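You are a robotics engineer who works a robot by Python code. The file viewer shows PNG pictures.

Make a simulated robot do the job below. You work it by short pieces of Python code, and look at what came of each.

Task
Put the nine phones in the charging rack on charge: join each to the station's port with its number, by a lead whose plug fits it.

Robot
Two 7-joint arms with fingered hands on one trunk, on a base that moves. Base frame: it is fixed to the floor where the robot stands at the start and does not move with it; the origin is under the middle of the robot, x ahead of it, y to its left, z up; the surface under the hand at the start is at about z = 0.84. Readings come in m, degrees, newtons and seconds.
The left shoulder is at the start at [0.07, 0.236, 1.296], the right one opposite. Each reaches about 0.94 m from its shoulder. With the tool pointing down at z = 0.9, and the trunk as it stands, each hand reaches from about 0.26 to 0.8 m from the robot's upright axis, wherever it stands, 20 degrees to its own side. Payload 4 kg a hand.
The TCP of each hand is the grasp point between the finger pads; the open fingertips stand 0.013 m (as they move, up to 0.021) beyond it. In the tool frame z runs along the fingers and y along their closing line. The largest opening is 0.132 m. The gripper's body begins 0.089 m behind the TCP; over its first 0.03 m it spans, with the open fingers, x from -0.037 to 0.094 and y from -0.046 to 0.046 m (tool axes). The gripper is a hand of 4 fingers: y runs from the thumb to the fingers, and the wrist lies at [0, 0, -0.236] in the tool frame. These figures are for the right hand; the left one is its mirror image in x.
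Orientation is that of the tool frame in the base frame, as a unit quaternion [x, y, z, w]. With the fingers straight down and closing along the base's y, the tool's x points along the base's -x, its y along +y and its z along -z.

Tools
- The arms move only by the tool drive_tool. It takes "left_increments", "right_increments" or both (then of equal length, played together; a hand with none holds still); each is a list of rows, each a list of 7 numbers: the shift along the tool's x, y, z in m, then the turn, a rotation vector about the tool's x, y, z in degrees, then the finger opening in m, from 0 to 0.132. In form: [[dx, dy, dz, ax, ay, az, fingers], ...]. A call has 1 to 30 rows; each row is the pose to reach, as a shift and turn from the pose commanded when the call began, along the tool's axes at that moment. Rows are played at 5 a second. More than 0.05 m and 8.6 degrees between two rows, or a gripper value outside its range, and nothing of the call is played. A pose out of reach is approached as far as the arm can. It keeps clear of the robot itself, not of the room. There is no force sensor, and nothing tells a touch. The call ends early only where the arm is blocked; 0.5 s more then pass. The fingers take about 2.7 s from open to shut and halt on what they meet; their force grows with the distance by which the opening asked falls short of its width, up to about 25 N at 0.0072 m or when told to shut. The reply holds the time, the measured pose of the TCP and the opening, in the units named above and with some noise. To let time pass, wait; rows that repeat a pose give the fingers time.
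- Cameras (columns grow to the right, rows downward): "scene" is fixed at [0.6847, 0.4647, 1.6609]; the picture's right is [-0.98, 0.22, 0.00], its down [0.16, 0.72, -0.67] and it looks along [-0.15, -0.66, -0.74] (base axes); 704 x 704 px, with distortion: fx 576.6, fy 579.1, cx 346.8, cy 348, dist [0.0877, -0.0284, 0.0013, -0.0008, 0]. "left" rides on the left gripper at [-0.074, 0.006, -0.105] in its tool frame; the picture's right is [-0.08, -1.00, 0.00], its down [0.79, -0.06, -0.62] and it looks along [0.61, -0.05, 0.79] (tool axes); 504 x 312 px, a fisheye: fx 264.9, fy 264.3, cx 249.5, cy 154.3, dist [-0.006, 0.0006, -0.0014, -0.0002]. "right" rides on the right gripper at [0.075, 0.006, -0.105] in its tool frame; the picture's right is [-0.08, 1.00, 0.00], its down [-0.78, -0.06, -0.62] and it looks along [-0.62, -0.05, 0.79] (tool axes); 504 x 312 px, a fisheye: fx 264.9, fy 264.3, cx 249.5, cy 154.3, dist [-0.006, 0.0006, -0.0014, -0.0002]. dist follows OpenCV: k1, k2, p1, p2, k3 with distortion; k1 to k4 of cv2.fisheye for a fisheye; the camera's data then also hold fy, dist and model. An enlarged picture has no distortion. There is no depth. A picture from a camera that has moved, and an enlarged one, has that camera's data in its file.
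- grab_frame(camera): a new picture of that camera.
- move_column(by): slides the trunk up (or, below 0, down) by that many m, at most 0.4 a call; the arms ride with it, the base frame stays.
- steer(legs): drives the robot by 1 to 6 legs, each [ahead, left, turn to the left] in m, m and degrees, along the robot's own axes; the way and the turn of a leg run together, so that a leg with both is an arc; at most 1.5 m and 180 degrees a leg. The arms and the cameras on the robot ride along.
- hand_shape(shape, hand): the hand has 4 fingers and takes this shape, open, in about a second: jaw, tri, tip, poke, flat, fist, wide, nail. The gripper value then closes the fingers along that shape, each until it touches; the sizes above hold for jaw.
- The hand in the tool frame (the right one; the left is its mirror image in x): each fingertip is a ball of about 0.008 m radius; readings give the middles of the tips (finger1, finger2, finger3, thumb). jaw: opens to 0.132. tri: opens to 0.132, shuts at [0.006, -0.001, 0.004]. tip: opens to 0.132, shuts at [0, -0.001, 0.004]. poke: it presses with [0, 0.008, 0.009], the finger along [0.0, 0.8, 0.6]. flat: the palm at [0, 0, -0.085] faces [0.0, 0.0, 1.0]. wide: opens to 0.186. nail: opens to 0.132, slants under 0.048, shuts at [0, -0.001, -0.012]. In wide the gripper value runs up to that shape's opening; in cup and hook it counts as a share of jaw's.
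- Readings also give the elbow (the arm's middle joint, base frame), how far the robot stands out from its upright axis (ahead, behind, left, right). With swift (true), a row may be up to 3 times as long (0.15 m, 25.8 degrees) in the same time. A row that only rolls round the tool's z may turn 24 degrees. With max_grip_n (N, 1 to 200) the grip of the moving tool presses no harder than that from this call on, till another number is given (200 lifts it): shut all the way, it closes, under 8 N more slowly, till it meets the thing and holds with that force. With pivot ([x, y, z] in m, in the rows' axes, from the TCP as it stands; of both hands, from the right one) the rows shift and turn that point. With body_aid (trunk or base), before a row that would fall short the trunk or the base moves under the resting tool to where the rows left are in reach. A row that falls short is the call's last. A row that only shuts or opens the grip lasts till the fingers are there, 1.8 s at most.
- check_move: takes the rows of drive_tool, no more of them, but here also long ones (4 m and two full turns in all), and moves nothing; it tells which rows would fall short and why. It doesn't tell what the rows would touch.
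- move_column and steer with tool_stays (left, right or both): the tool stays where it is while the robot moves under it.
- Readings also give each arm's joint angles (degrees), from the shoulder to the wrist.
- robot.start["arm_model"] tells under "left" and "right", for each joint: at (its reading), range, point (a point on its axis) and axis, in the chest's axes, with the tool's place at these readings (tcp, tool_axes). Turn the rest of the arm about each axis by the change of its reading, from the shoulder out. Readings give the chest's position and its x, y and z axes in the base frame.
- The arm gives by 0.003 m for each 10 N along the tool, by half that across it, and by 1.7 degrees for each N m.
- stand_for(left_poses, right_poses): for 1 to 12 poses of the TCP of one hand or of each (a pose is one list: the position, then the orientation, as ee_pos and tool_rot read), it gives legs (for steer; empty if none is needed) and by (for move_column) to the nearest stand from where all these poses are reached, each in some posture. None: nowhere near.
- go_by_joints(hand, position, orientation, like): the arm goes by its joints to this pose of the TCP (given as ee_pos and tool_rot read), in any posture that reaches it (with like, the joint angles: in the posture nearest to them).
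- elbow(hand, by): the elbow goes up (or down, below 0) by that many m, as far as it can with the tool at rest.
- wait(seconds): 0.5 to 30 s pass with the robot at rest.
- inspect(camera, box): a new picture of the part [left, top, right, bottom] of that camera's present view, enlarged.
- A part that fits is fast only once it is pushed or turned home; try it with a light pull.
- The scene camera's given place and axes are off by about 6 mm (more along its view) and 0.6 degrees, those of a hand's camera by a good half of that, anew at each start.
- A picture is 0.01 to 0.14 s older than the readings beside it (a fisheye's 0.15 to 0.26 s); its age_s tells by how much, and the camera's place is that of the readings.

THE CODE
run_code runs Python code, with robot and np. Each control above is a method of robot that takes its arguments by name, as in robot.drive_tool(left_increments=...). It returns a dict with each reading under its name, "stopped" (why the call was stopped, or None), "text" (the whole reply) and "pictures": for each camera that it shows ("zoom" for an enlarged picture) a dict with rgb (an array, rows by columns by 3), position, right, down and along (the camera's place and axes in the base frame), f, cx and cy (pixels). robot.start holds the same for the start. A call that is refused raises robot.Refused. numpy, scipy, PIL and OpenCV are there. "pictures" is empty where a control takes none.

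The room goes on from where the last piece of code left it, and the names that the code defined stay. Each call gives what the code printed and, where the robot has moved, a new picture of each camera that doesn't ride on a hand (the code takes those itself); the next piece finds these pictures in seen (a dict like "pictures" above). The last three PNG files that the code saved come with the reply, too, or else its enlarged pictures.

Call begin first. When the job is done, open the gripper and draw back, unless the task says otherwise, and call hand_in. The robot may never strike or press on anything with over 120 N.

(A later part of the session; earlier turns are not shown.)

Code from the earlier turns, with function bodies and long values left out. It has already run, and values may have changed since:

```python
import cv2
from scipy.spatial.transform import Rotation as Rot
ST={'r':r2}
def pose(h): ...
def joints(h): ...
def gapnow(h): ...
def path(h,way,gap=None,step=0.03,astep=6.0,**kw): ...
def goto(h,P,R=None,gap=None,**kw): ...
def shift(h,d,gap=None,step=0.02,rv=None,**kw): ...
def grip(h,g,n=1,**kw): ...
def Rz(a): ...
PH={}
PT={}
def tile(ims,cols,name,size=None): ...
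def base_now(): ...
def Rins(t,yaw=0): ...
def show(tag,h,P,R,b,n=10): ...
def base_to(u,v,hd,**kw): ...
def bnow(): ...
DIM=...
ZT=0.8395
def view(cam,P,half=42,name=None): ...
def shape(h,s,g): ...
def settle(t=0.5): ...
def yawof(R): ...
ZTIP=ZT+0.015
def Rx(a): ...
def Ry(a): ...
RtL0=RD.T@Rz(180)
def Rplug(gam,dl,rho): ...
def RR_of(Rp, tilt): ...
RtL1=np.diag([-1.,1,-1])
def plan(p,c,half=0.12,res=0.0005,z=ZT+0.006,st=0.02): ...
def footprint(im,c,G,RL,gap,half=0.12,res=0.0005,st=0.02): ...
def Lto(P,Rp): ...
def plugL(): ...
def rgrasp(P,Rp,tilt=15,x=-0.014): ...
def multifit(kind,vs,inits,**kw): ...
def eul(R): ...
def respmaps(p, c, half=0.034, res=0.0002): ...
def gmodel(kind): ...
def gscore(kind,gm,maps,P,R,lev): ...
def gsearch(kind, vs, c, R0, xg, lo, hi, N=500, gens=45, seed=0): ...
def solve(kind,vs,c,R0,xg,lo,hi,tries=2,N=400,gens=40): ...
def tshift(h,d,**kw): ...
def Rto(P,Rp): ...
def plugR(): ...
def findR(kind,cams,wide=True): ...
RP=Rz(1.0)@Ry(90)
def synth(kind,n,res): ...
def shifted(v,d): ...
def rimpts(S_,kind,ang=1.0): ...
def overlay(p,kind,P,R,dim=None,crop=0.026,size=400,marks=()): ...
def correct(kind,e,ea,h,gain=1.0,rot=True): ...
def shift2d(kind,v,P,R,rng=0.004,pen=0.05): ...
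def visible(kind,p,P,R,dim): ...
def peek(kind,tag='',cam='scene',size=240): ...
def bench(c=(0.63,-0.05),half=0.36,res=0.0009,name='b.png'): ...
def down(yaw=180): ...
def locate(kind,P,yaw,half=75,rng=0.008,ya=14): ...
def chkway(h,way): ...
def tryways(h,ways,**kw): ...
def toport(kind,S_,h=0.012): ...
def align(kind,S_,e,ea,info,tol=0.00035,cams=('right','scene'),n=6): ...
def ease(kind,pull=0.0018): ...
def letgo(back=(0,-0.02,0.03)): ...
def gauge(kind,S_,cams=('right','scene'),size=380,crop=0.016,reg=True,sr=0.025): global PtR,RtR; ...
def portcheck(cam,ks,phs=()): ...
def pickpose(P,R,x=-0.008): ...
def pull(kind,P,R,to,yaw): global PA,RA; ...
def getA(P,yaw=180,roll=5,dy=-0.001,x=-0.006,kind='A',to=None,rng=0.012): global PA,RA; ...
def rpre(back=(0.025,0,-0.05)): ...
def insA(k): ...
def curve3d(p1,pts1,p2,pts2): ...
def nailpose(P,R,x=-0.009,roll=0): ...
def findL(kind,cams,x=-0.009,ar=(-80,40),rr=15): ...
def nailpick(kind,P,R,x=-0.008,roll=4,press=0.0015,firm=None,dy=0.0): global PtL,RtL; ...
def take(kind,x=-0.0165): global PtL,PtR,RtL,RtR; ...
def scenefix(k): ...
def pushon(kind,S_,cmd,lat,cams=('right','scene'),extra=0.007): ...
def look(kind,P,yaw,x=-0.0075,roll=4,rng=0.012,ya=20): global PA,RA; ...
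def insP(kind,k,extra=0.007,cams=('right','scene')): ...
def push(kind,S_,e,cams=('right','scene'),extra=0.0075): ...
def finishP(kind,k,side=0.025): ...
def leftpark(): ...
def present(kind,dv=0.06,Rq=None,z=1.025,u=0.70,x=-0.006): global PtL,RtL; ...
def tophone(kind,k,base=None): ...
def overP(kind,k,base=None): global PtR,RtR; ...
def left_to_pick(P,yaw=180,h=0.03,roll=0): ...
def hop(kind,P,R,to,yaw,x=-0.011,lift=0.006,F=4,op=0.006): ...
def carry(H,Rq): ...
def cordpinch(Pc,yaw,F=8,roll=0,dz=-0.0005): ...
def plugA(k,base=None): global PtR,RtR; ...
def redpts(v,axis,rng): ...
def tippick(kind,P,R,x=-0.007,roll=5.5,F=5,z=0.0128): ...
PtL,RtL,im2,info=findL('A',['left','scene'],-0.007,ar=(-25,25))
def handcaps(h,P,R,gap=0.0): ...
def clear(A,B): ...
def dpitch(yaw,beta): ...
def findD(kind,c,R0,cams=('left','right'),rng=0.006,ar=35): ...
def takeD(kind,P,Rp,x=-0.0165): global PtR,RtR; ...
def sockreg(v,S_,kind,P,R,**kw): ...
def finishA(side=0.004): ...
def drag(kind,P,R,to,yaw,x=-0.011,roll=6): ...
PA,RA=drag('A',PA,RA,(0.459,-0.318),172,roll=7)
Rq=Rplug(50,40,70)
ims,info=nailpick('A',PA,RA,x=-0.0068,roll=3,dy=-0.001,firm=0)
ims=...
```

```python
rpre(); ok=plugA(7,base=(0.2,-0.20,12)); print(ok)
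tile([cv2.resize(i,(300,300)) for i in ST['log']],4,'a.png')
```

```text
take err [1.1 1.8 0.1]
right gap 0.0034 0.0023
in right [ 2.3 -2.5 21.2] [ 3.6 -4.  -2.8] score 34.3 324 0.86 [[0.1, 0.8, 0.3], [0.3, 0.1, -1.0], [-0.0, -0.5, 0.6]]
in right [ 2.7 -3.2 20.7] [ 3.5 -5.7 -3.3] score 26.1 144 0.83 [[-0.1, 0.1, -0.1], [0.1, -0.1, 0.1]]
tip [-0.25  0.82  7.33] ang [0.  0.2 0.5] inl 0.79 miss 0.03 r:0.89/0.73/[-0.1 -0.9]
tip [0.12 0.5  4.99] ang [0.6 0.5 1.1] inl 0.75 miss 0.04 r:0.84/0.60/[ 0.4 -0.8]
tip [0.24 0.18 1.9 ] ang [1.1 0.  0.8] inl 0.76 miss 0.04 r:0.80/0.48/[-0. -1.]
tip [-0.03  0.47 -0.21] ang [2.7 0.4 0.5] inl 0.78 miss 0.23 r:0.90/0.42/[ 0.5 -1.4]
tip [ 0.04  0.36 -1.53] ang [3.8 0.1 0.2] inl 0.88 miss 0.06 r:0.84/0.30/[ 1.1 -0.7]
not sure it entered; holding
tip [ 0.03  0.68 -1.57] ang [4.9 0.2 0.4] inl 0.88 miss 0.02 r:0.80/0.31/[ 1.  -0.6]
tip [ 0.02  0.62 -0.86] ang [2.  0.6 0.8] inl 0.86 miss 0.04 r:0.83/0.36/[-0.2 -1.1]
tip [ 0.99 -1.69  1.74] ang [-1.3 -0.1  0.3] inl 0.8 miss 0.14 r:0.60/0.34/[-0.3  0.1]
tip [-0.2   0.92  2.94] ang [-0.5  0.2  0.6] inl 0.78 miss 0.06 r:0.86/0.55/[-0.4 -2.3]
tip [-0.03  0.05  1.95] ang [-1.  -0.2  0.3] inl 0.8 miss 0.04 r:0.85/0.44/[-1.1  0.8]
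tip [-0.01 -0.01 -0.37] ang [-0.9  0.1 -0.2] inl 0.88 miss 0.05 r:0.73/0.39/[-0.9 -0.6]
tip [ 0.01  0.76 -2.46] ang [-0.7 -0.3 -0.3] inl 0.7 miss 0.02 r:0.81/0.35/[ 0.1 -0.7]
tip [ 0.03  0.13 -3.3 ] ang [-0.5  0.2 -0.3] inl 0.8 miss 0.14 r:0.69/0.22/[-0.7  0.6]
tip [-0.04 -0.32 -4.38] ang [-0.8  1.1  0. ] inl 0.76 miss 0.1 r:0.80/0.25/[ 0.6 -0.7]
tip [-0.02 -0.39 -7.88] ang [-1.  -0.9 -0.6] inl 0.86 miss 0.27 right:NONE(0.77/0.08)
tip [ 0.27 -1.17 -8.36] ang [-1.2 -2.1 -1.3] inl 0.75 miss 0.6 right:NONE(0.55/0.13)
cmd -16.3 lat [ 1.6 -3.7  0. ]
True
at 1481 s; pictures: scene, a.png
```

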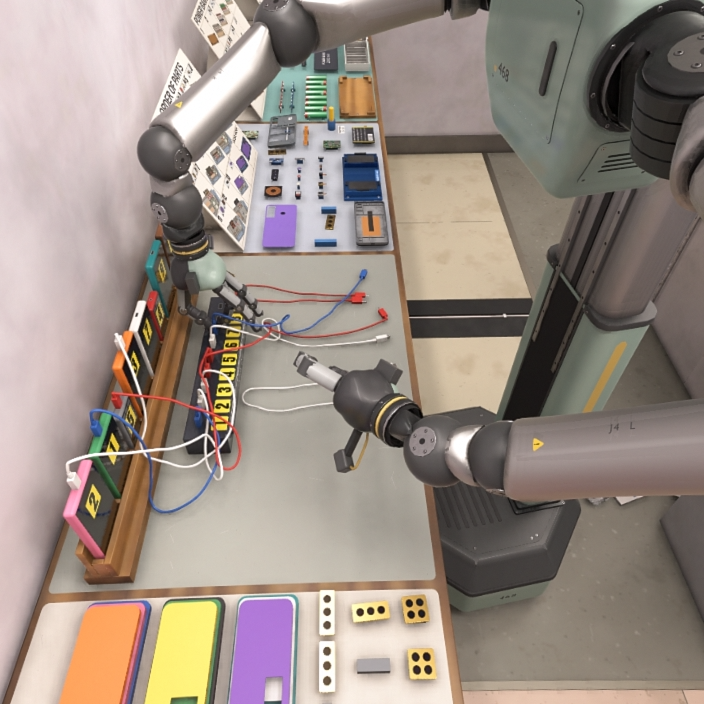

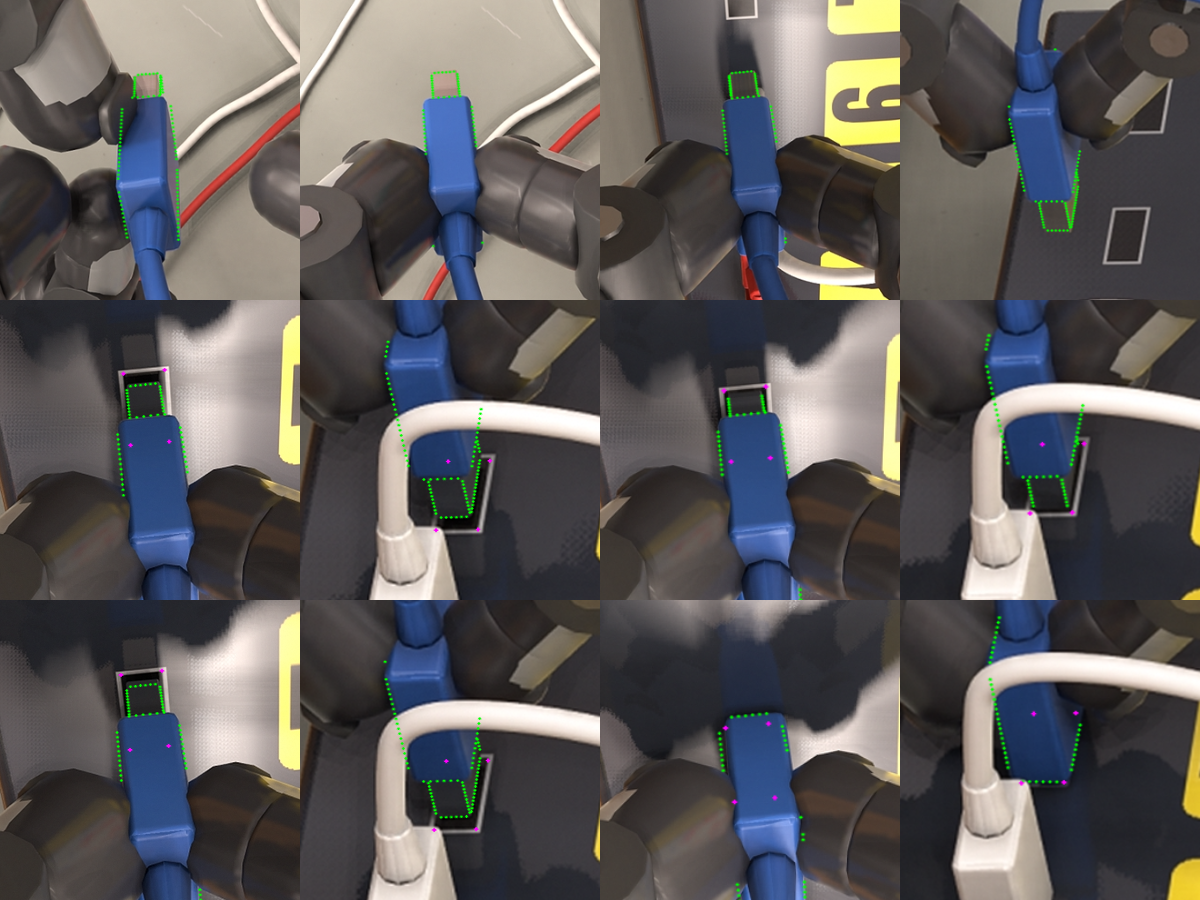

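```python
def insA(k):
    ST['floor']=PT[k][2]
    e,ea,info=gauge('A',PT[k],size=260)
    e,ea,info,ok=align('A',PT[k],e,ea,info); ST['log']+=ST['ims']
    if not ok: return False
    ok,ims=push('A',PT[k],e); ST['log']+=ims[-2:]
    return ok
ims=finishA(); leftpark(); v=bench(c=(0.62,-0.14),half=0.3,res=0.0006,name='b.png')
```

```text
pushed side 0.16 up 0.64 mm (as height 0.91) 0.87 [ 0.8065 -0.1409  0.9053] 0.0026
eased side 0.05 up 0.16 mm (as height 0.22) 0.81 [ 0.8058 -0.1405  0.9071] 0.0025
pulled side 0.11 up 0.07 mm (as height 0.10) 0.79 [ 0.8053 -0.1404  0.9075] 0.0023
at 1492 s; pictures: scene, b.png
```

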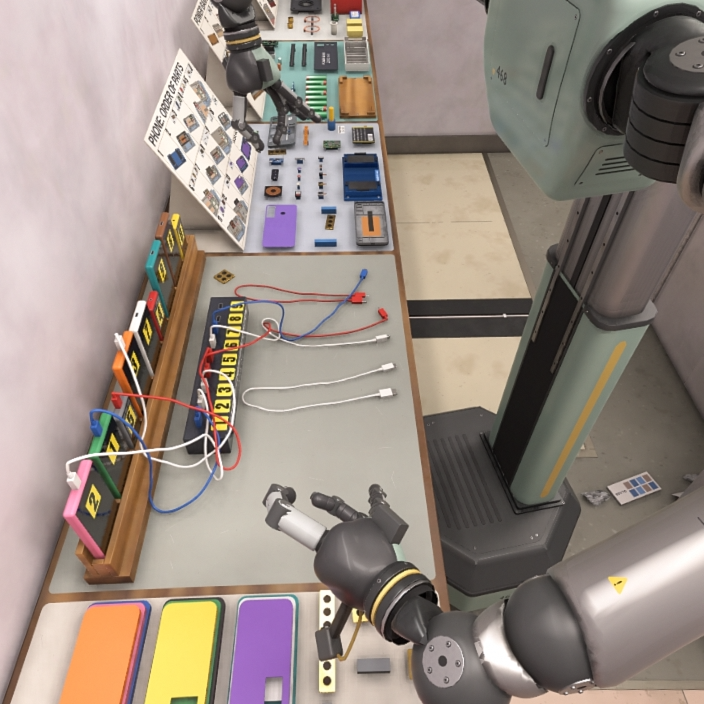

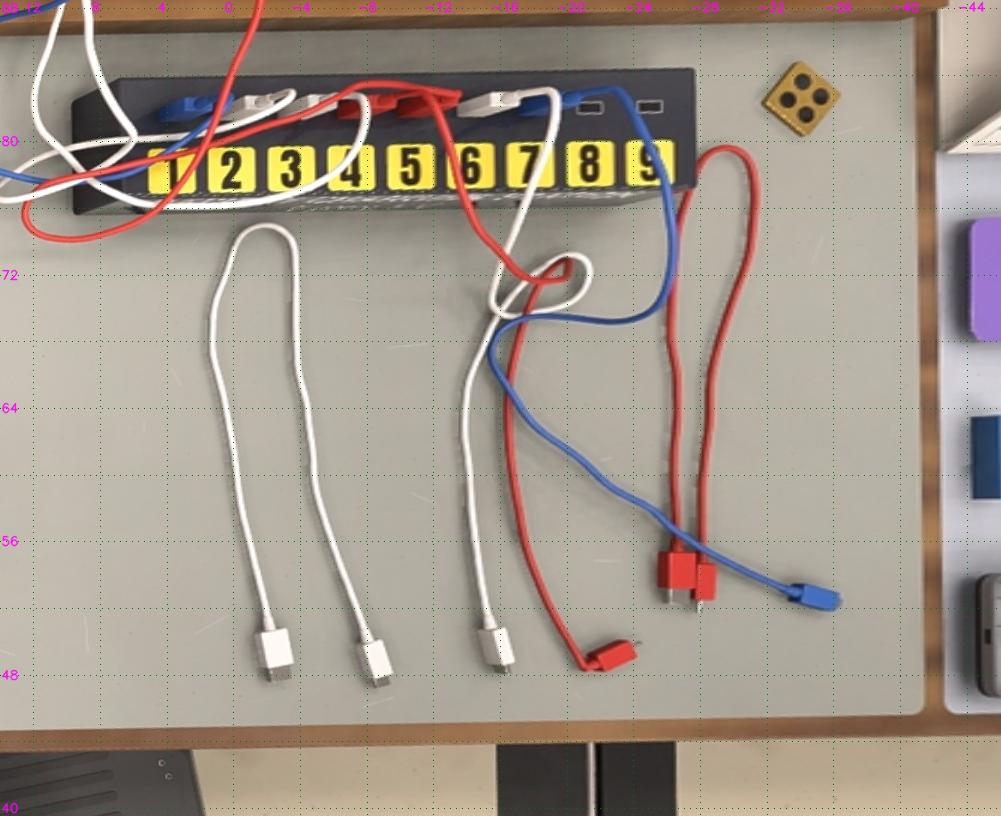

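```python
RTN=RtL0
print(tryways('right',[[([0.68,-0.40,1.10],Rins(18,40))]]))
base_to(0.2,-0.365,12); print(base_now())
info=look('M',[0.524,-0.357,ZT+0.004],258,x=-0.007,roll=2,ya=25,rng=0.015); print(info and info['inl'])
```

```text
True
(np.float64(0.19979559205330596), np.float64(-0.36572843941382105), np.float64(11.9))
loc [ 0.5234 -0.3602  0.8433] 254.2 18.4 84 0.99
[  82.4   -2.4 -117.1  105.1  -65.9  -12.7   -7.3]
0.99
at 1502 s; pictures: scene, a.png
```

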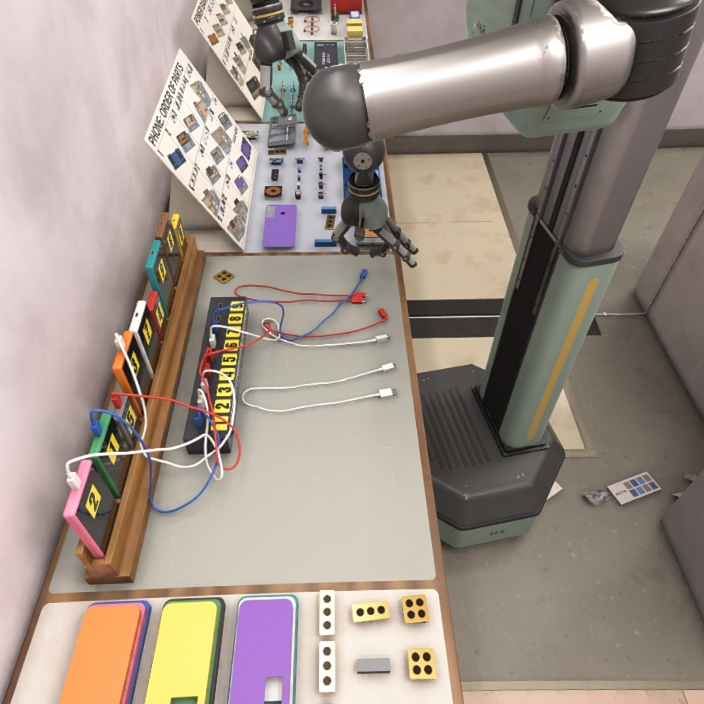

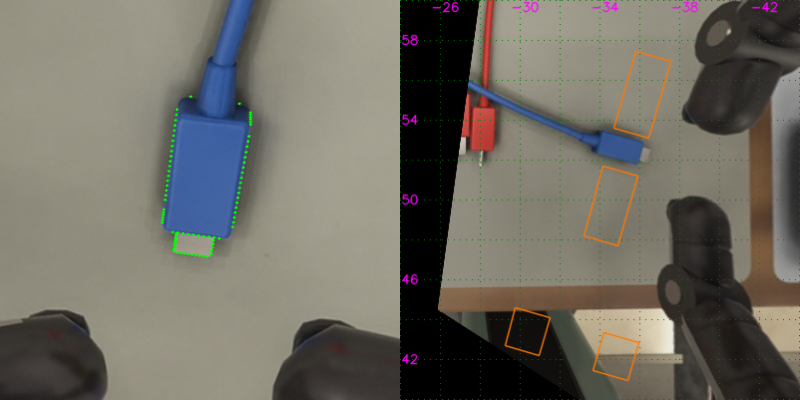

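```python
def presentF(kind,dv=0.12,z=1.05,u=0.70,x=-0.007):
    global PtL,RtL
    H=np.array([u,base_now()[1]+dv,z]); Rq=Rplug(45,45,70); ST['pres']=False; P,Rp=plugL(); lim=DIM[kind][1]-0.0105
    y0=yawof(Rp); y0=y0+360 if y0<90 else y0
    legs=[[Lto(P+[0.015,0.01,0.06],Rp)],[Lto([(P[0]+u)/2,(P[1]+H[1])/2,z-0.06],Rz(max(345,y0)))],[Lto([u,H[1],z-0.02],Rplug(15,20,35))],[Lto(H,Rq)]]; gs=[]
    for w in legs:
        if not tryways('left',[w],step=0.025,astep=5): return []
        gs.append(gapnow('left'))
        if gs[-1]<lim: print('lost',gs); return []
    print('gaps',gs)
    if not rpre(): return []
    R0=RtL
    PtL,RtL,ims,info=findL(kind,['left','right','scene'],x=x,ar=(-65,40))
    if info['inl']>0.65 and Rot.from_matrix(R0.T@RtL).magnitude()>0.35:
        P,Rp=plugL(); Rm=Rp@Rot.from_rotvec(0.45*Rot.from_matrix(Rp.T@Rq).as_rotvec()).as_matrix()
        tshift('right',[0.01,0,-0.01]); tryways('left',[[Lto(H,Rm)]]); rpre()
        PtL,RtL,ims,info=findL(kind,['left','right','scene'],x=x,ar=(-75,50))
    print(joints('left'),joints('right')); ST['pres']=info['inl']>0.72 and info['s']>12
    return ims
ims,info=nailpick('M',PA,RA,x=-0.007,roll=2,dy=-0.001,firm=0)
if gapnow('left')>0.003 and info['inl']>0.65:
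    ims2=presentF('M',dv=0.13,z=1.05,u=0.69); print(ST['pres']); ims+=ims2
tile(ims,4,'a.png')
```

```text
pick gap 0.006 0.0054 0.0054 dz [ 0.0001 -0.001   0.0015] seen [-0.2 -0.2  0. ]
in left [ 7.7 -2.7  0.5] [5.3 0.3 0.9] score 12.5 62 0.95 gap 0.0054
gaps [0.0054, 0.0054, 0.0053, 0.0053]
in left [ 7.  -1.9 -0.2] [ 1.  -1.6 -0.2] score 28.3 126 0.9 gap 0.0053
[ 38.3  58.3 -75.5 113.8  -1.2  11.   95.6] [ 112.1   26.  -115.5  129.9  -47.6  -27.6  -97.2]
True
at 1525 s; pictures: scene, a.png
```

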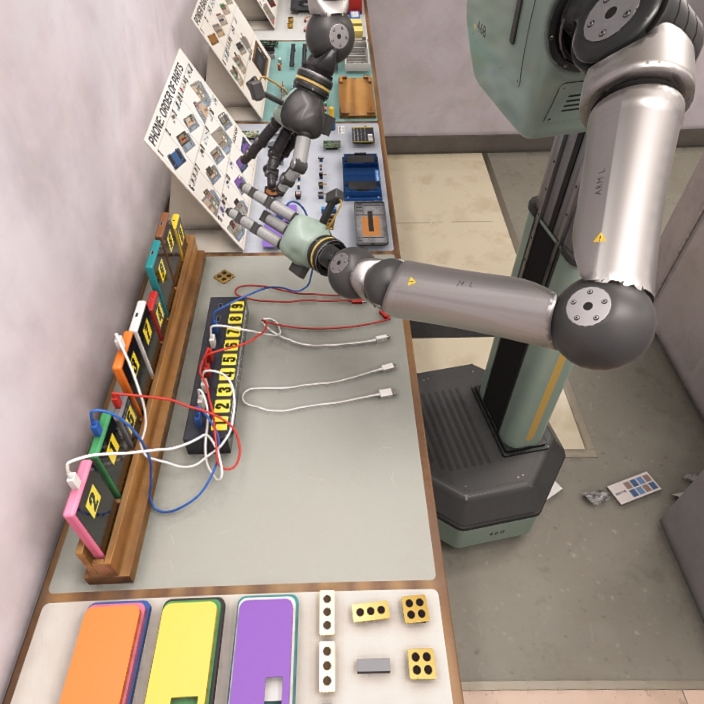

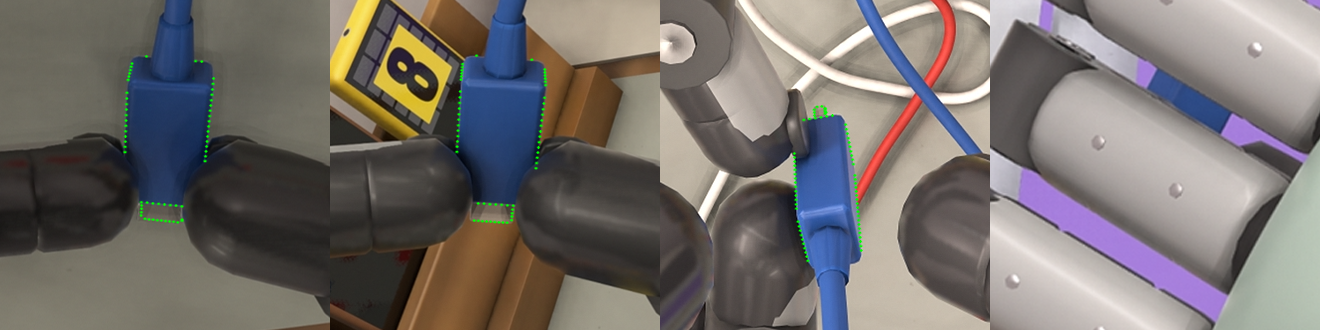

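```python
def tophone(kind,k,base=None):
    S_=PH[k]; shift('left',[-0.03,0.09,0.0],step=0.035); P,Rp=plugR(); zt=1.025+0.06; bv=base_now()[1]; db=(base[1]-bv) if base else 0
    v1=float(np.clip(S_[1]-db,max(P[1]-0.12,-0.36),bv+0.09))
    if not tryways('right',[[Rto([0.73,P[1]-0.02,max(P[2],zt)],Rplug(26,62,35)),Rto([0.76,v1,zt],RP)]],step=0.025,astep=7): return False
    if base: base_to(*base)
    return tryways('right',[[Rto([0.81,S_[1],zt],RP),Rto([S_[0],S_[1],zt-0.01],RP),Rto(S_+[0,0,0.035],RP)]],step=0.02,astep=7)
ok=overP('M',7,base=(0.2,-0.11,12)); print(ok)
tile([cv2.resize(i,(330,330)) for i in ST['log']],4,'a.png')
```

```text
take err [0.5 0.5 0.3]
right gap 0.0022 0.0025
in right [ 1.6 -0.3 19.3] [ 5.  -1.9 -0.2] score 19.9 129 0.88 [[0.6, 0.1, -0.2], [0.0, -0.3, 0.3], [-0.5, 0.3, -0.5]]
in right [ 1.5 -3.2 19.3] [-1.  -3.3 -3.4] score 16.1 88 0.72 [[0.4, 0.0, -0.0], [0.0, -0.0, -0.0]]
[  99.4    4.4 -122.6   44.7  -66.9   35.5  -38.7]
True
at 1547 s; pictures: scene, a.png
```

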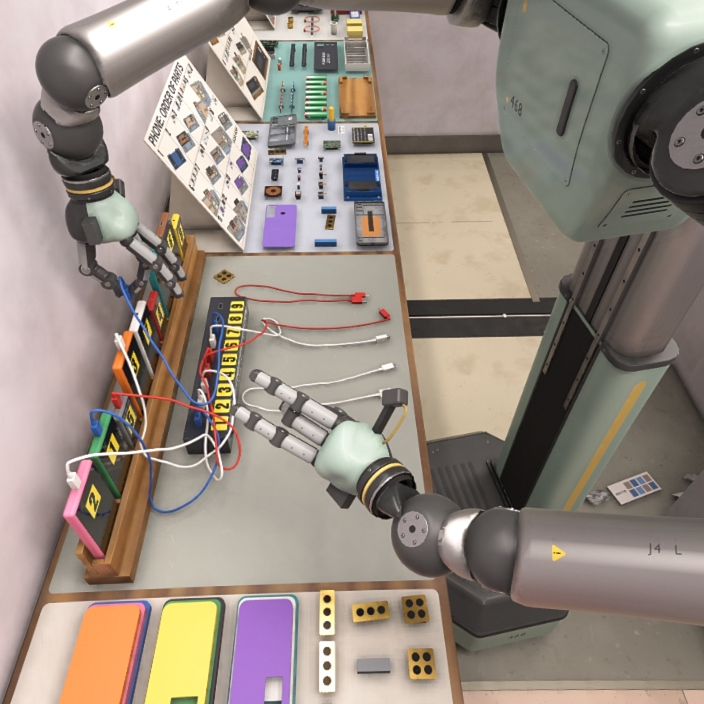

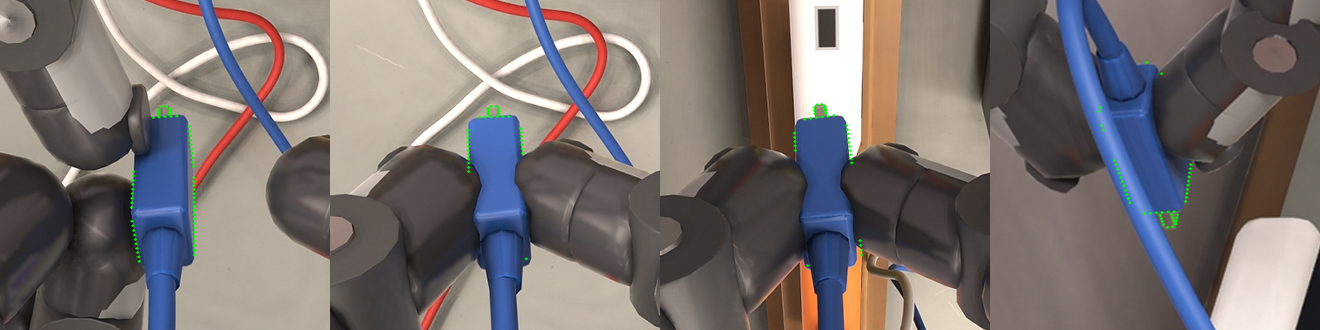

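```python
S_=PH[7]; goto('right',*Rto(S_+[0,0,DIM['M'][3]+0.008],RP),step=0.012); ST['floor']=S_[2]
e,ea,info=gauge('M',S_,size=500); tile(ST['ims'],2,'a.png')
```

```text
tip [-1.28  1.92  6.99] ang [ 0.   0.6 -0.8] inl 0.79 miss 0.18 r:0.94/0.97/[ 0.  -2.3]
at 1549 s; pictures: scene, a.png
```

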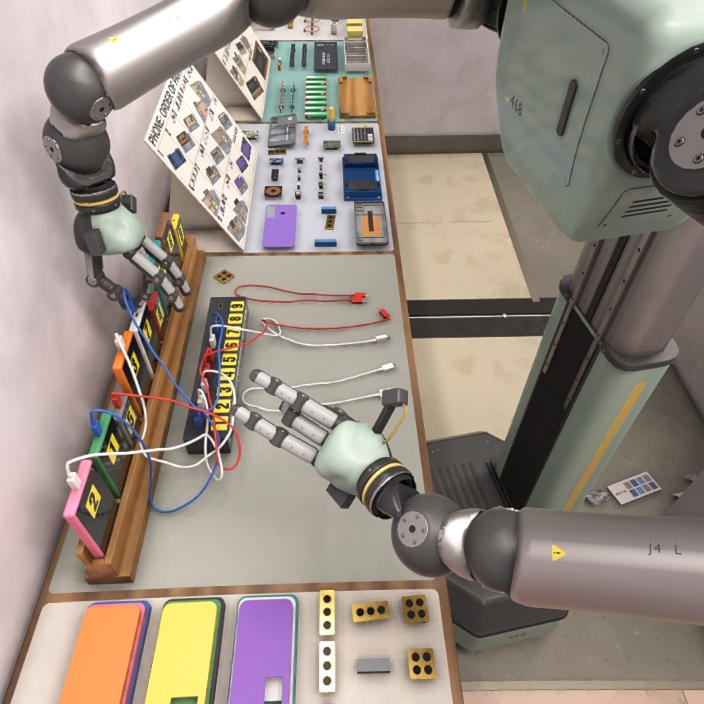

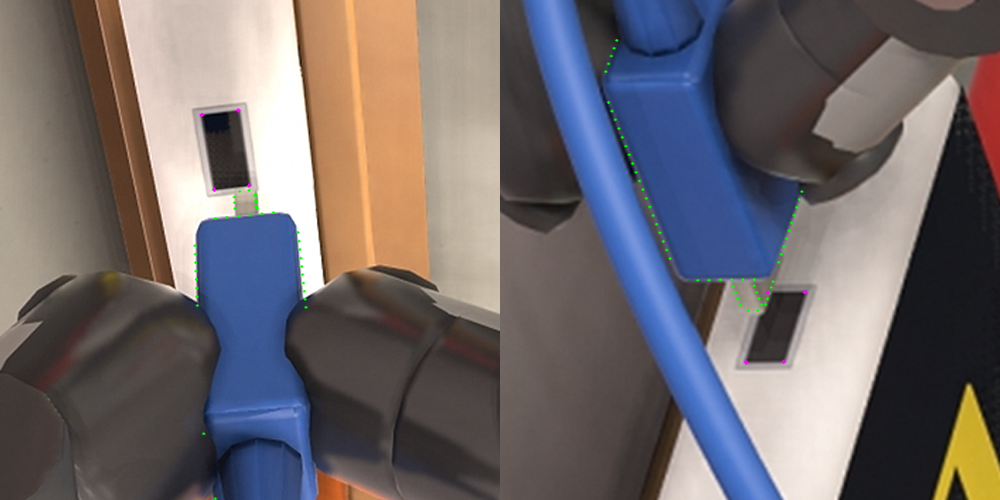

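```python
e,ea,info,ok=align('M',S_,e,ea,info); ims=[cv2.resize(i,(260,260)) for i in ST['ims']]; print(ok)
if ok:
    ok,im2=push('M',S_,e,extra=0.007); ims+=im2; print(ok)
tile(ims,6,'a.png')
```

```text
tip [0.19 0.46 2.95] ang [ 0.7  1.  -1.4] inl 0.75 miss 0.18 r:0.82/0.65/[-1.4 -1. ]
tip [ 0.71 -1.15  3.29] ang [ 0.1  0.1 -0.7] inl 0.83 miss 0.07 r:0.87/0.49/[ 0.1 -2.2]
tip [-0.37 -0.55  2.55] ang [ 0.2  0.1 -0.8] inl 0.9 miss 0.08 r:0.89/0.50/[-0.6 -0.7]
tip [0.25 0.25 2.76] ang [ 1.   0.2 -0.7] inl 0.67 miss 0.18 r:0.85/0.59/[-0.2 -0.7]
True
tip [ 0.13 -0.04 -0.32] ang [ 0.5 -1.   0.2] inl 0.87 miss 0.18 r:0.73/0.35/[-0.2 -0.6]
tip [ 0.24 -0.25 -1.51] ang [ 0.3 -0.7  0.4] inl 0.85 miss 0.02 r:0.76/0.27/[ 0.  -0.5]
tip [ 1.95 -0.9  -3.33] ang [0.5 0.5 2.7] inl 0.82 miss 1.22 r:0.75/0.45/[-2.9  0.5]
tip [ 1.65  1.23 -4.94] ang [0.7 0.8 3.1] inl 0.84 miss 1.21 r:0.64/0.50/[-2.1 -2.2]
tip [ 1.64  1.26 -4.89] ang [0.7 0.7 3.5] inl 0.81 miss 1.11 r:0.66/0.51/[-1.9 -2.4]
cmd -12.5 lat [ 0.2 -2.3  0. ]
True
at 1559 s; pictures: scene, a.png
```

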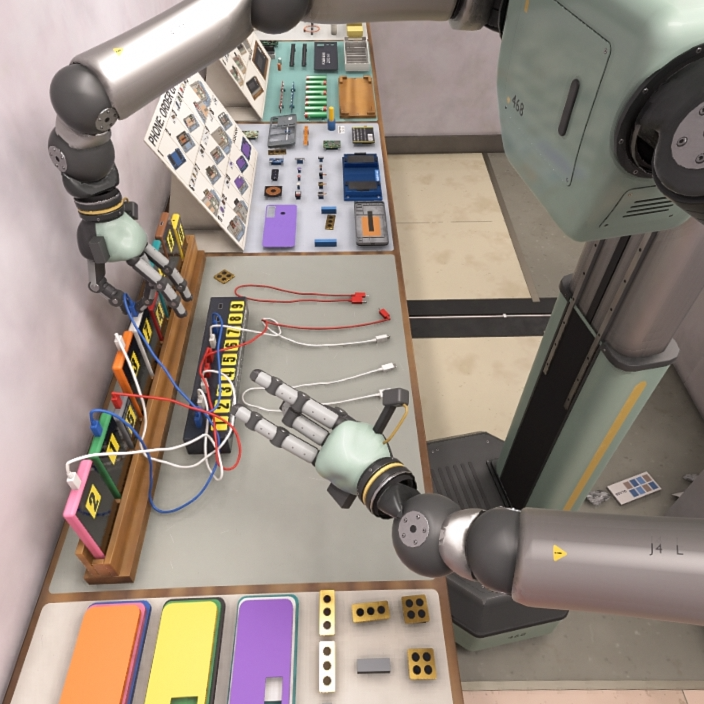

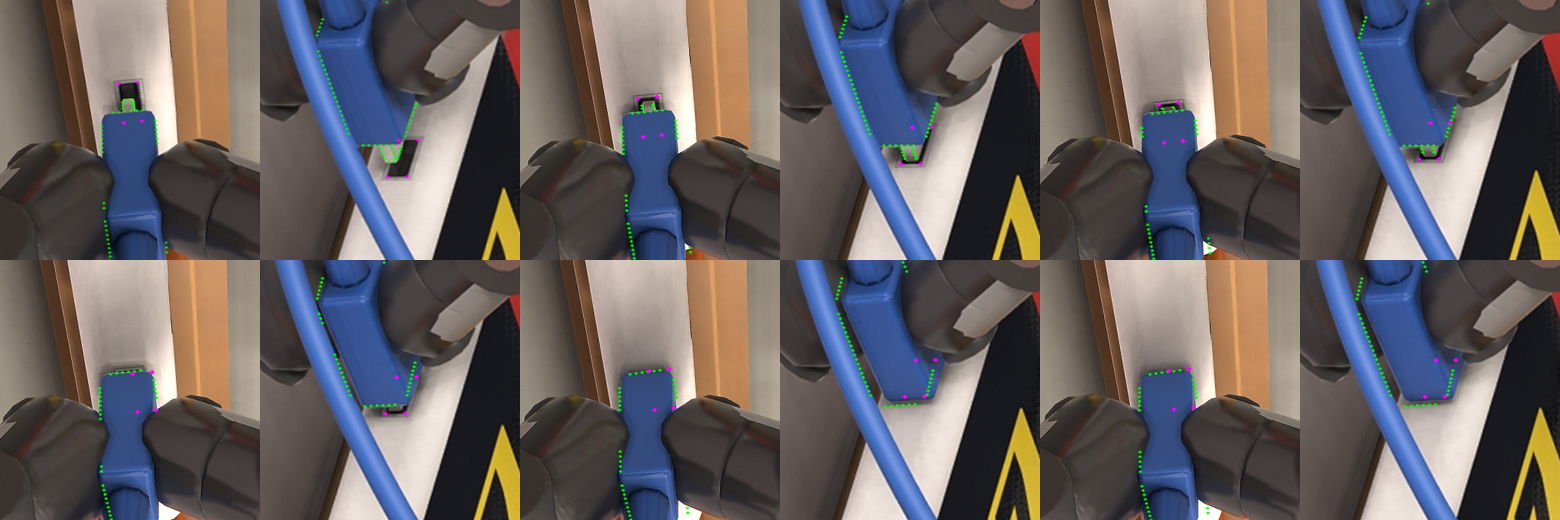

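```python
_sr=sockreg
def sockreg(v,S_,kind,P,R,**kw):
    if P is not None and P[2]-S_[2]<0.0033: return None,0.0,0.0
    return _sr(v,S_,kind,P,R,**kw)
def finishP(kind,k,side=0.025):
    cmd,lat=ST['push']; l=DIM[kind][3]
    shift('right',-lat+[0,0,-l-cmd-0.001],step=0.003); grip('right',0.022,2); ST['floor']=None
    shift('right',[0,-side,0.014],step=0.008); shift('right',[0,-0.006*(side>0.004),0.03],step=0.012); settle()
    a=view('right',PH[k]+[0,0,0.008],42); b=view('scene',PH[k]+[0,0,0.008],30)
    P0=pose('right')[0]; shift('right',[-0.005,-0.005*(side>0.004),max(0.02,1.135-P0[2])],step=0.025)
    path('right',[([0.78,pose('right')[0][1]-0.02,1.135],Rins(8,15)),([0.71,max(base_now()[1]-0.2,-0.42),1.125],Rins(15,40))])
    return [a['rgb'],b['rgb']]
ims=finishP('M',7,side=0.018); tile(ims,2,'a.png',size=(500,500)); leftpark(); v=bench(c=(0.66,-0.14),half=0.3,res=0.0006,name='b.png')
```

```text
at 1572 s; pictures: scene, a.png, b.png
```

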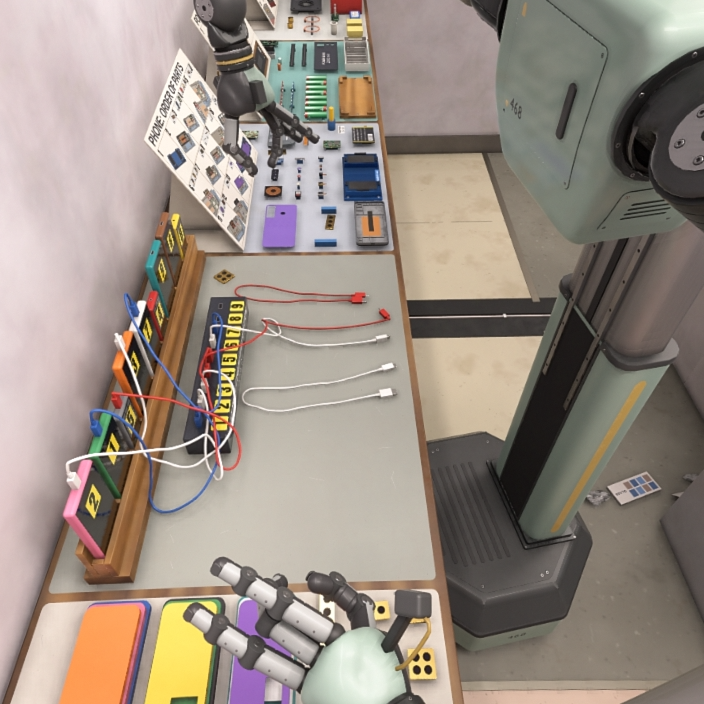

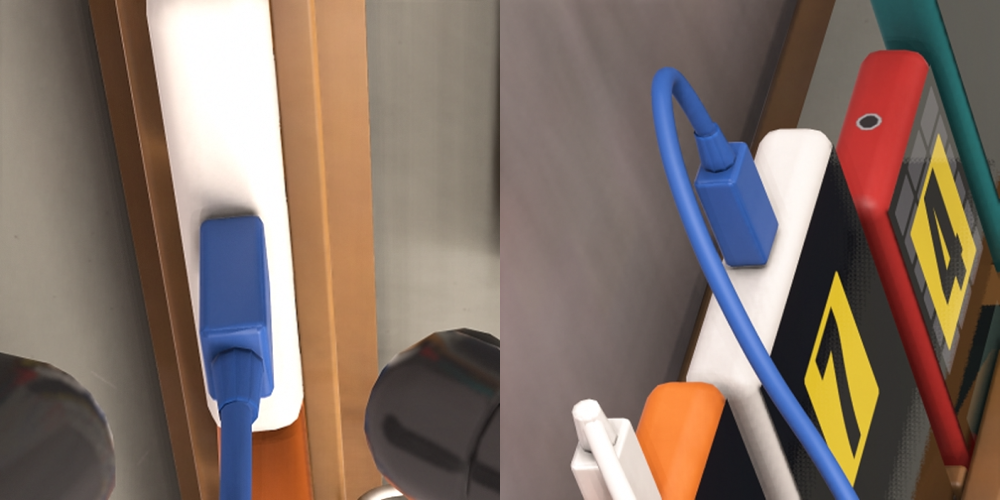

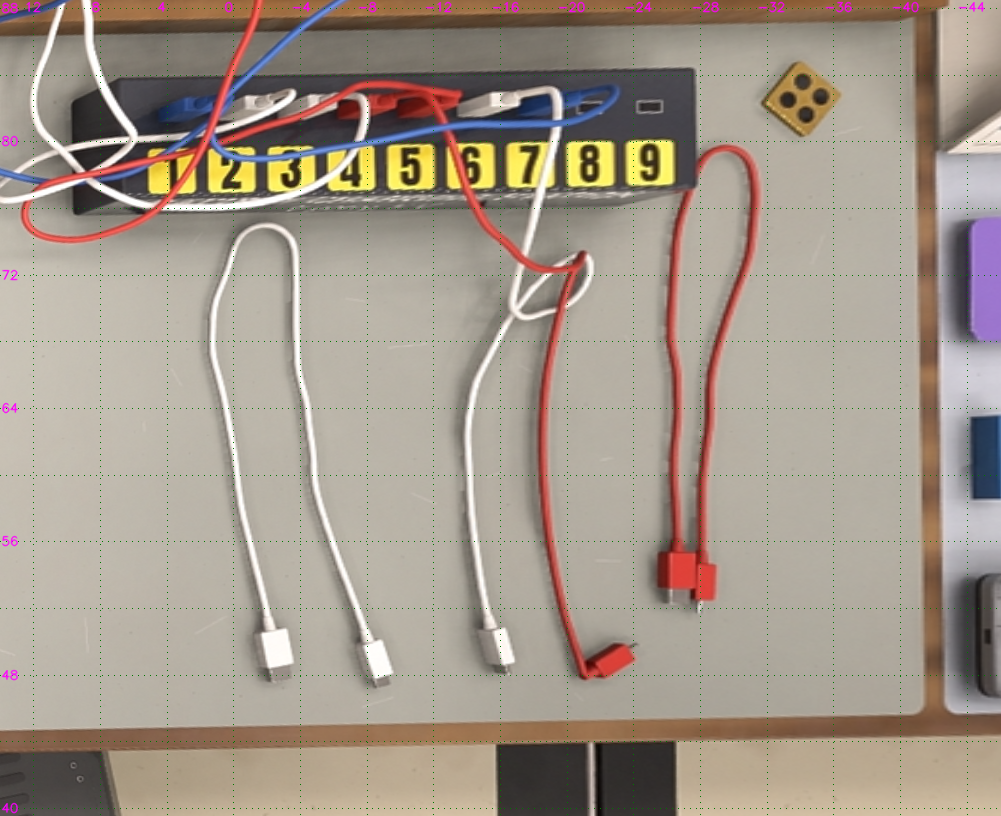

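```python
RTN=RtL0; TILT=2; RtR0=RR_of(np.eye(3),TILT).T
base_to(0.2,-0.27,12); print(base_now())
info=look('R',[0.494,-0.236,ZT+0.004],298,x=-0.007,roll=2,ya=25,rng=0.015); print(info and info['inl'])
```

```text
(np.float64(0.2004315819087358), np.float64(-0.2661693839898979), np.float64(11.9))
loc [ 0.4946 -0.2359  0.8434] 301.4 17.3 81 0.86
[  85.2   -2.3 -121.2  113.   -61.9  -14.7   38.6]
0.86
at 1584 s; pictures: scene, a.png
```

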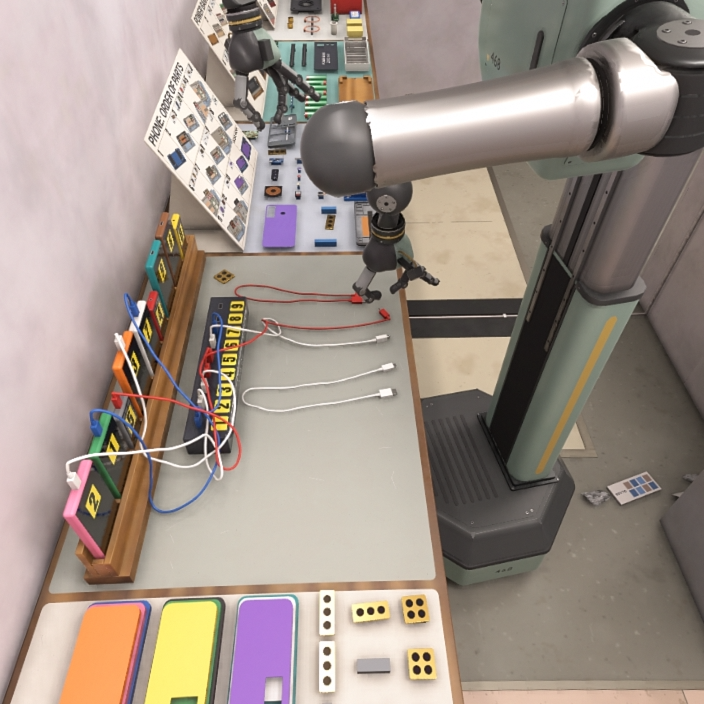

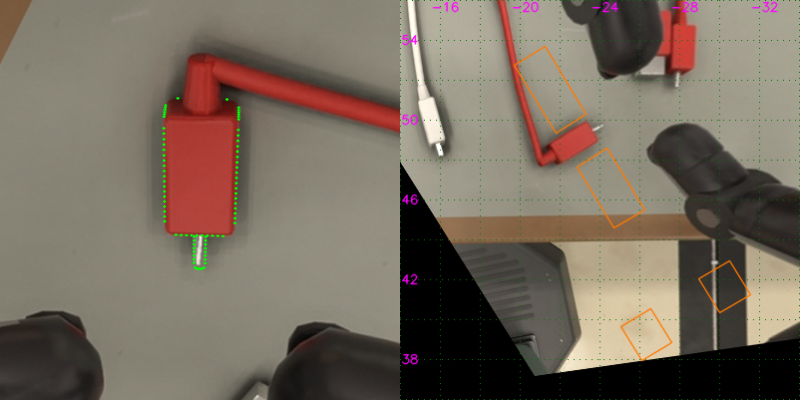

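```python
ims,info=nailpick('R',PA,RA,x=-0.007,roll=1,dy=-0.001,firm=0)
if gapnow('left')>0.003 and info['inl']>0.65:
    shift('left',[0.02,0,0.05],step=0.02)
    ims2=presentF('R',dv=0.11,z=1.06,u=0.70); print(ST['pres']); ims+=ims2
tile(ims,4,'a.png')
```

```text
pick gap 0.007 0.0044 0.0044 dz [ 0.0042 -0.0009 -0.0006] seen [1.4 0.1 0. ]
in left [ 6.7 -3.5  1.7] [-1.4 -0.7  0.7] score 13.9 70 0.89 gap 0.0043
gaps [0.0043, 0.0043, 0.0043, 0.0043]
in left [ 4.8 -0.8 -0.2] [2.3 0.  0.4] score 23.1 124 0.88 gap 0.0043
[ 50.   54.5 -81.8 111.8  -8.   10.6 101.3] [ 112.6   33.9 -119.2  136.8  -43.7  -36.7 -101.9]
True
at 1605 s; pictures: scene, a.png
```

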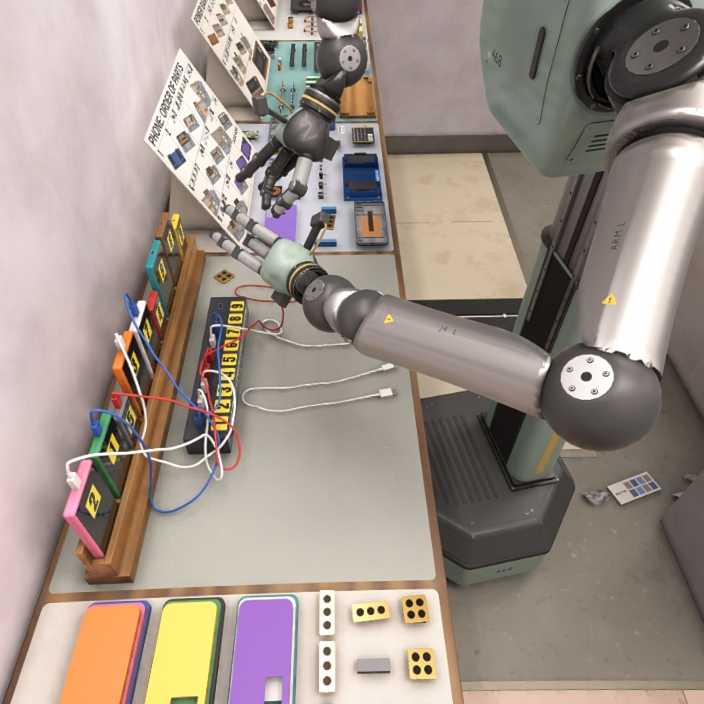

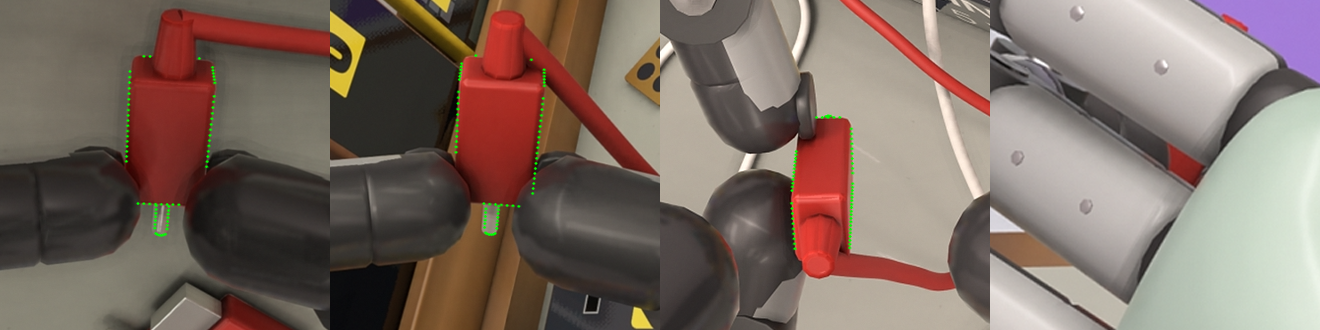

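```python
ok=overP('R',4,base=(0.2,-0.17,12)); print(ok)
tile([cv2.resize(i,(330,330)) for i in ST['log']],4,'a.png')
```

```text
take err [-0.4 -1.4 -1.3]
right gap 0.0022 0.0023
in right [ 0.7 -1.6 20.8] [ 3.5 -4.5  1.2] score 14.2 78 0.72 [[0.3, 0.2, -0.1], [-0.2, -0.3, -0.1], [-0.0, 0.0, -0.0]]
in right [-1.4 -3.4 20.2] [ 0.8 -6.6 -1.3] score 12.6 69 0.86 [[0.1, 0.2, 0.1], [-0.3, -0.1, -0.1]]
[  96.2   -7.5 -144.    32.1  -60.9   52.2  -33.2]
True
at 1625 s; pictures: scene, a.png
```

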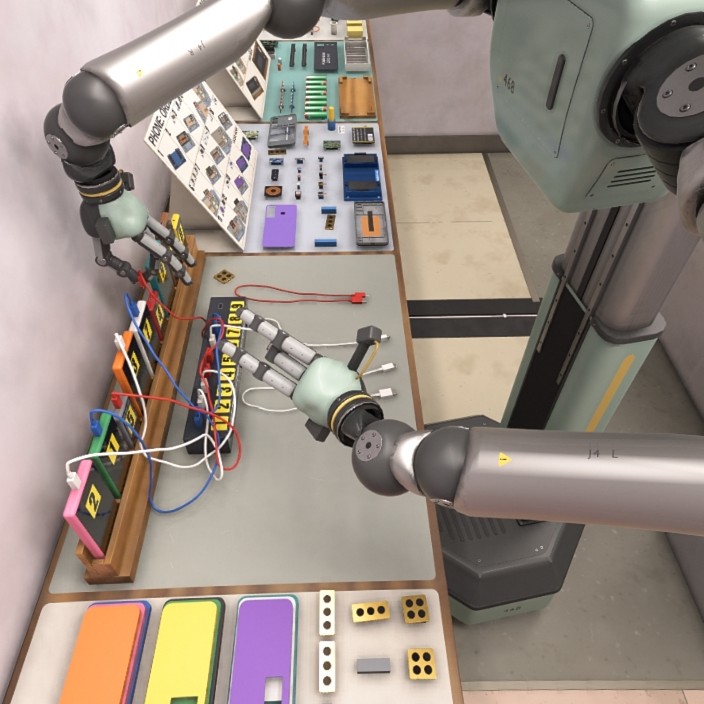

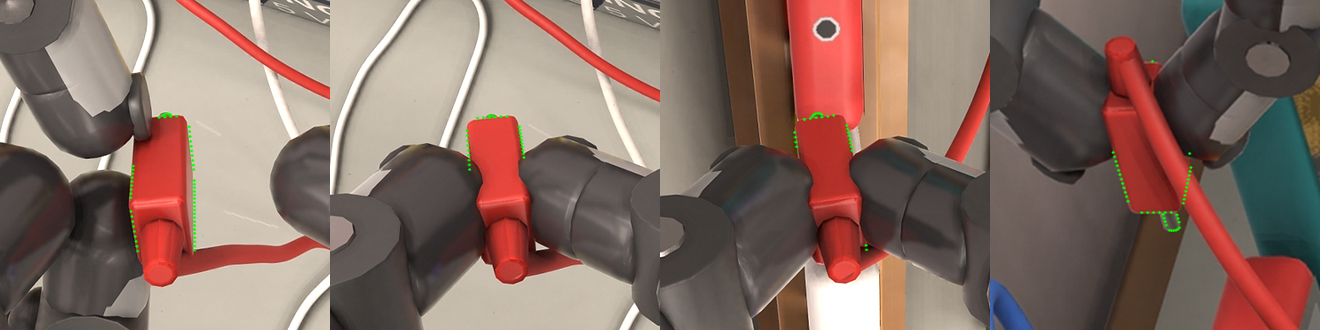

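```python
shift('left',[-0.03,0.05,0.03],step=0.03)
P0=pose('right')[0]; base_to(0.215,-0.115,12,tool_stays='right'); print(base_now(),pose('right')[0]-P0,joints('right'))
S_=PH[4]; goto('right',*Rto(S_+[0,0,DIM['R'][3]+0.008],RP),step=0.01); ST['floor']=S_[2]
e,ea,info=gauge('R',S_,size=500); tile(ST['ims'],2,'a.png')
```

```text
(np.float64(0.1980939449933975), np.float64(-0.1721787703433638), np.float64(11.9)) [ 0.0002 -0.0001  0.    ] [  96.2   -7.5 -144.1   32.1  -60.9   52.2  -33.2]
tip [-0.78  0.27  9.52] ang [ 0.2 -0.8  0.6] inl 0.86 miss 0.28 r:0.97/1.00/[-0.5 -0.1]
at 1629 s; pictures: scene, a.png
```

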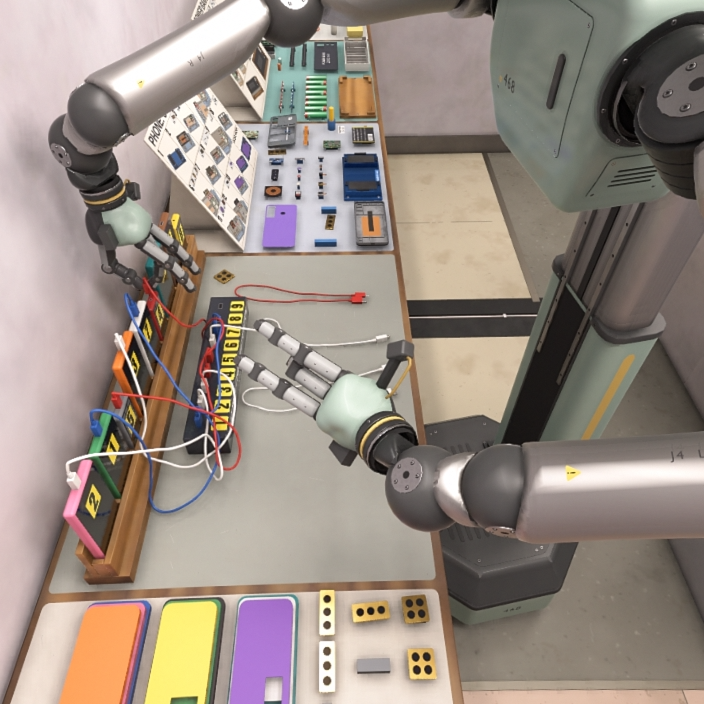

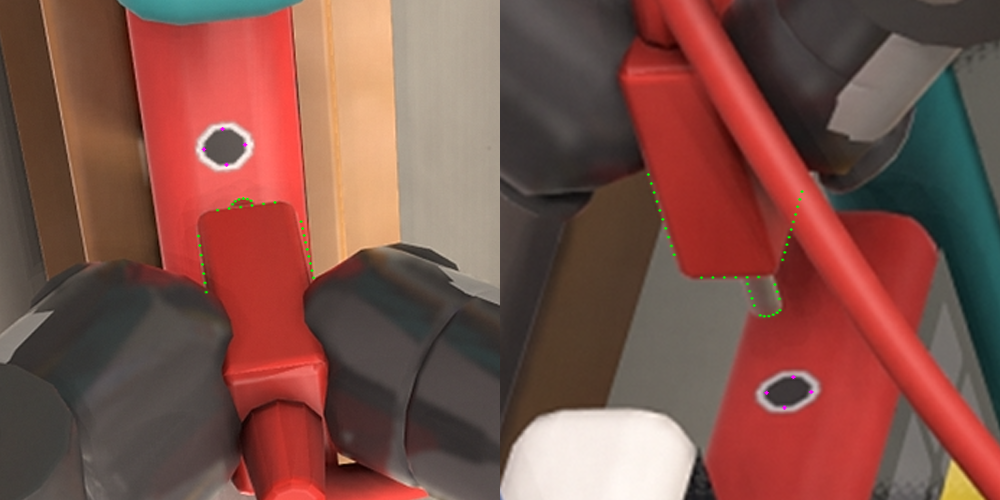

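```python
Ph,Rh=pose('right'); print(joints('right'),chkway('right',[(Ph+[0.003,0,-0.027],Rh)])[0])
e,ea,info,ok=align('R',S_,e,ea,info); print(ok); tile([cv2.resize(i,(500,500)) for i in ST['ims']],2,'a.png'); print(joints('right'))
```

```text
[  93.9   -6.5 -144.8   30.9  -57.5   54.6  -30. ] False
tip [-2.39  0.21 10.47] ang [ 0.1 -0.7  0.9] inl 0.89 miss 0.0 r:0.97/1.00/[1.2 0.5]
tip [-0.95  1.12  4.56] ang [ 0.2 -0.6  0.9] inl 0.73 miss 0.19 r:0.95/1.00/[0.6 0.1]
tip [-0.32 -0.69  2.29] ang [ 0.3 -0.4  1.8] inl 0.94 miss 0.0 r:0.93/0.52/[-0.  -0.5]
tip [-0.79  0.43  2.32] ang [ 0.4 -0.4  2.1] inl 0.94 miss 0.01 r:0.94/0.72/[-0.3  0.8]
tip [-2.36 -0.57  2.03] ang [0.6 0.4 1.7] inl 0.93 miss 0.06 r:0.95/0.52/[-0.1 -0. ]
tip [-2.41 -0.56  2.12] ang [0.7 0.4 1.7] inl 0.91 miss 0.16 r:0.95/0.52/[-0.  -0.1]
False
[  91.    -8.6 -146.1   24.4  -60.9   57.3  -34.2]
at 1636 s; pictures: scene, a.png
```

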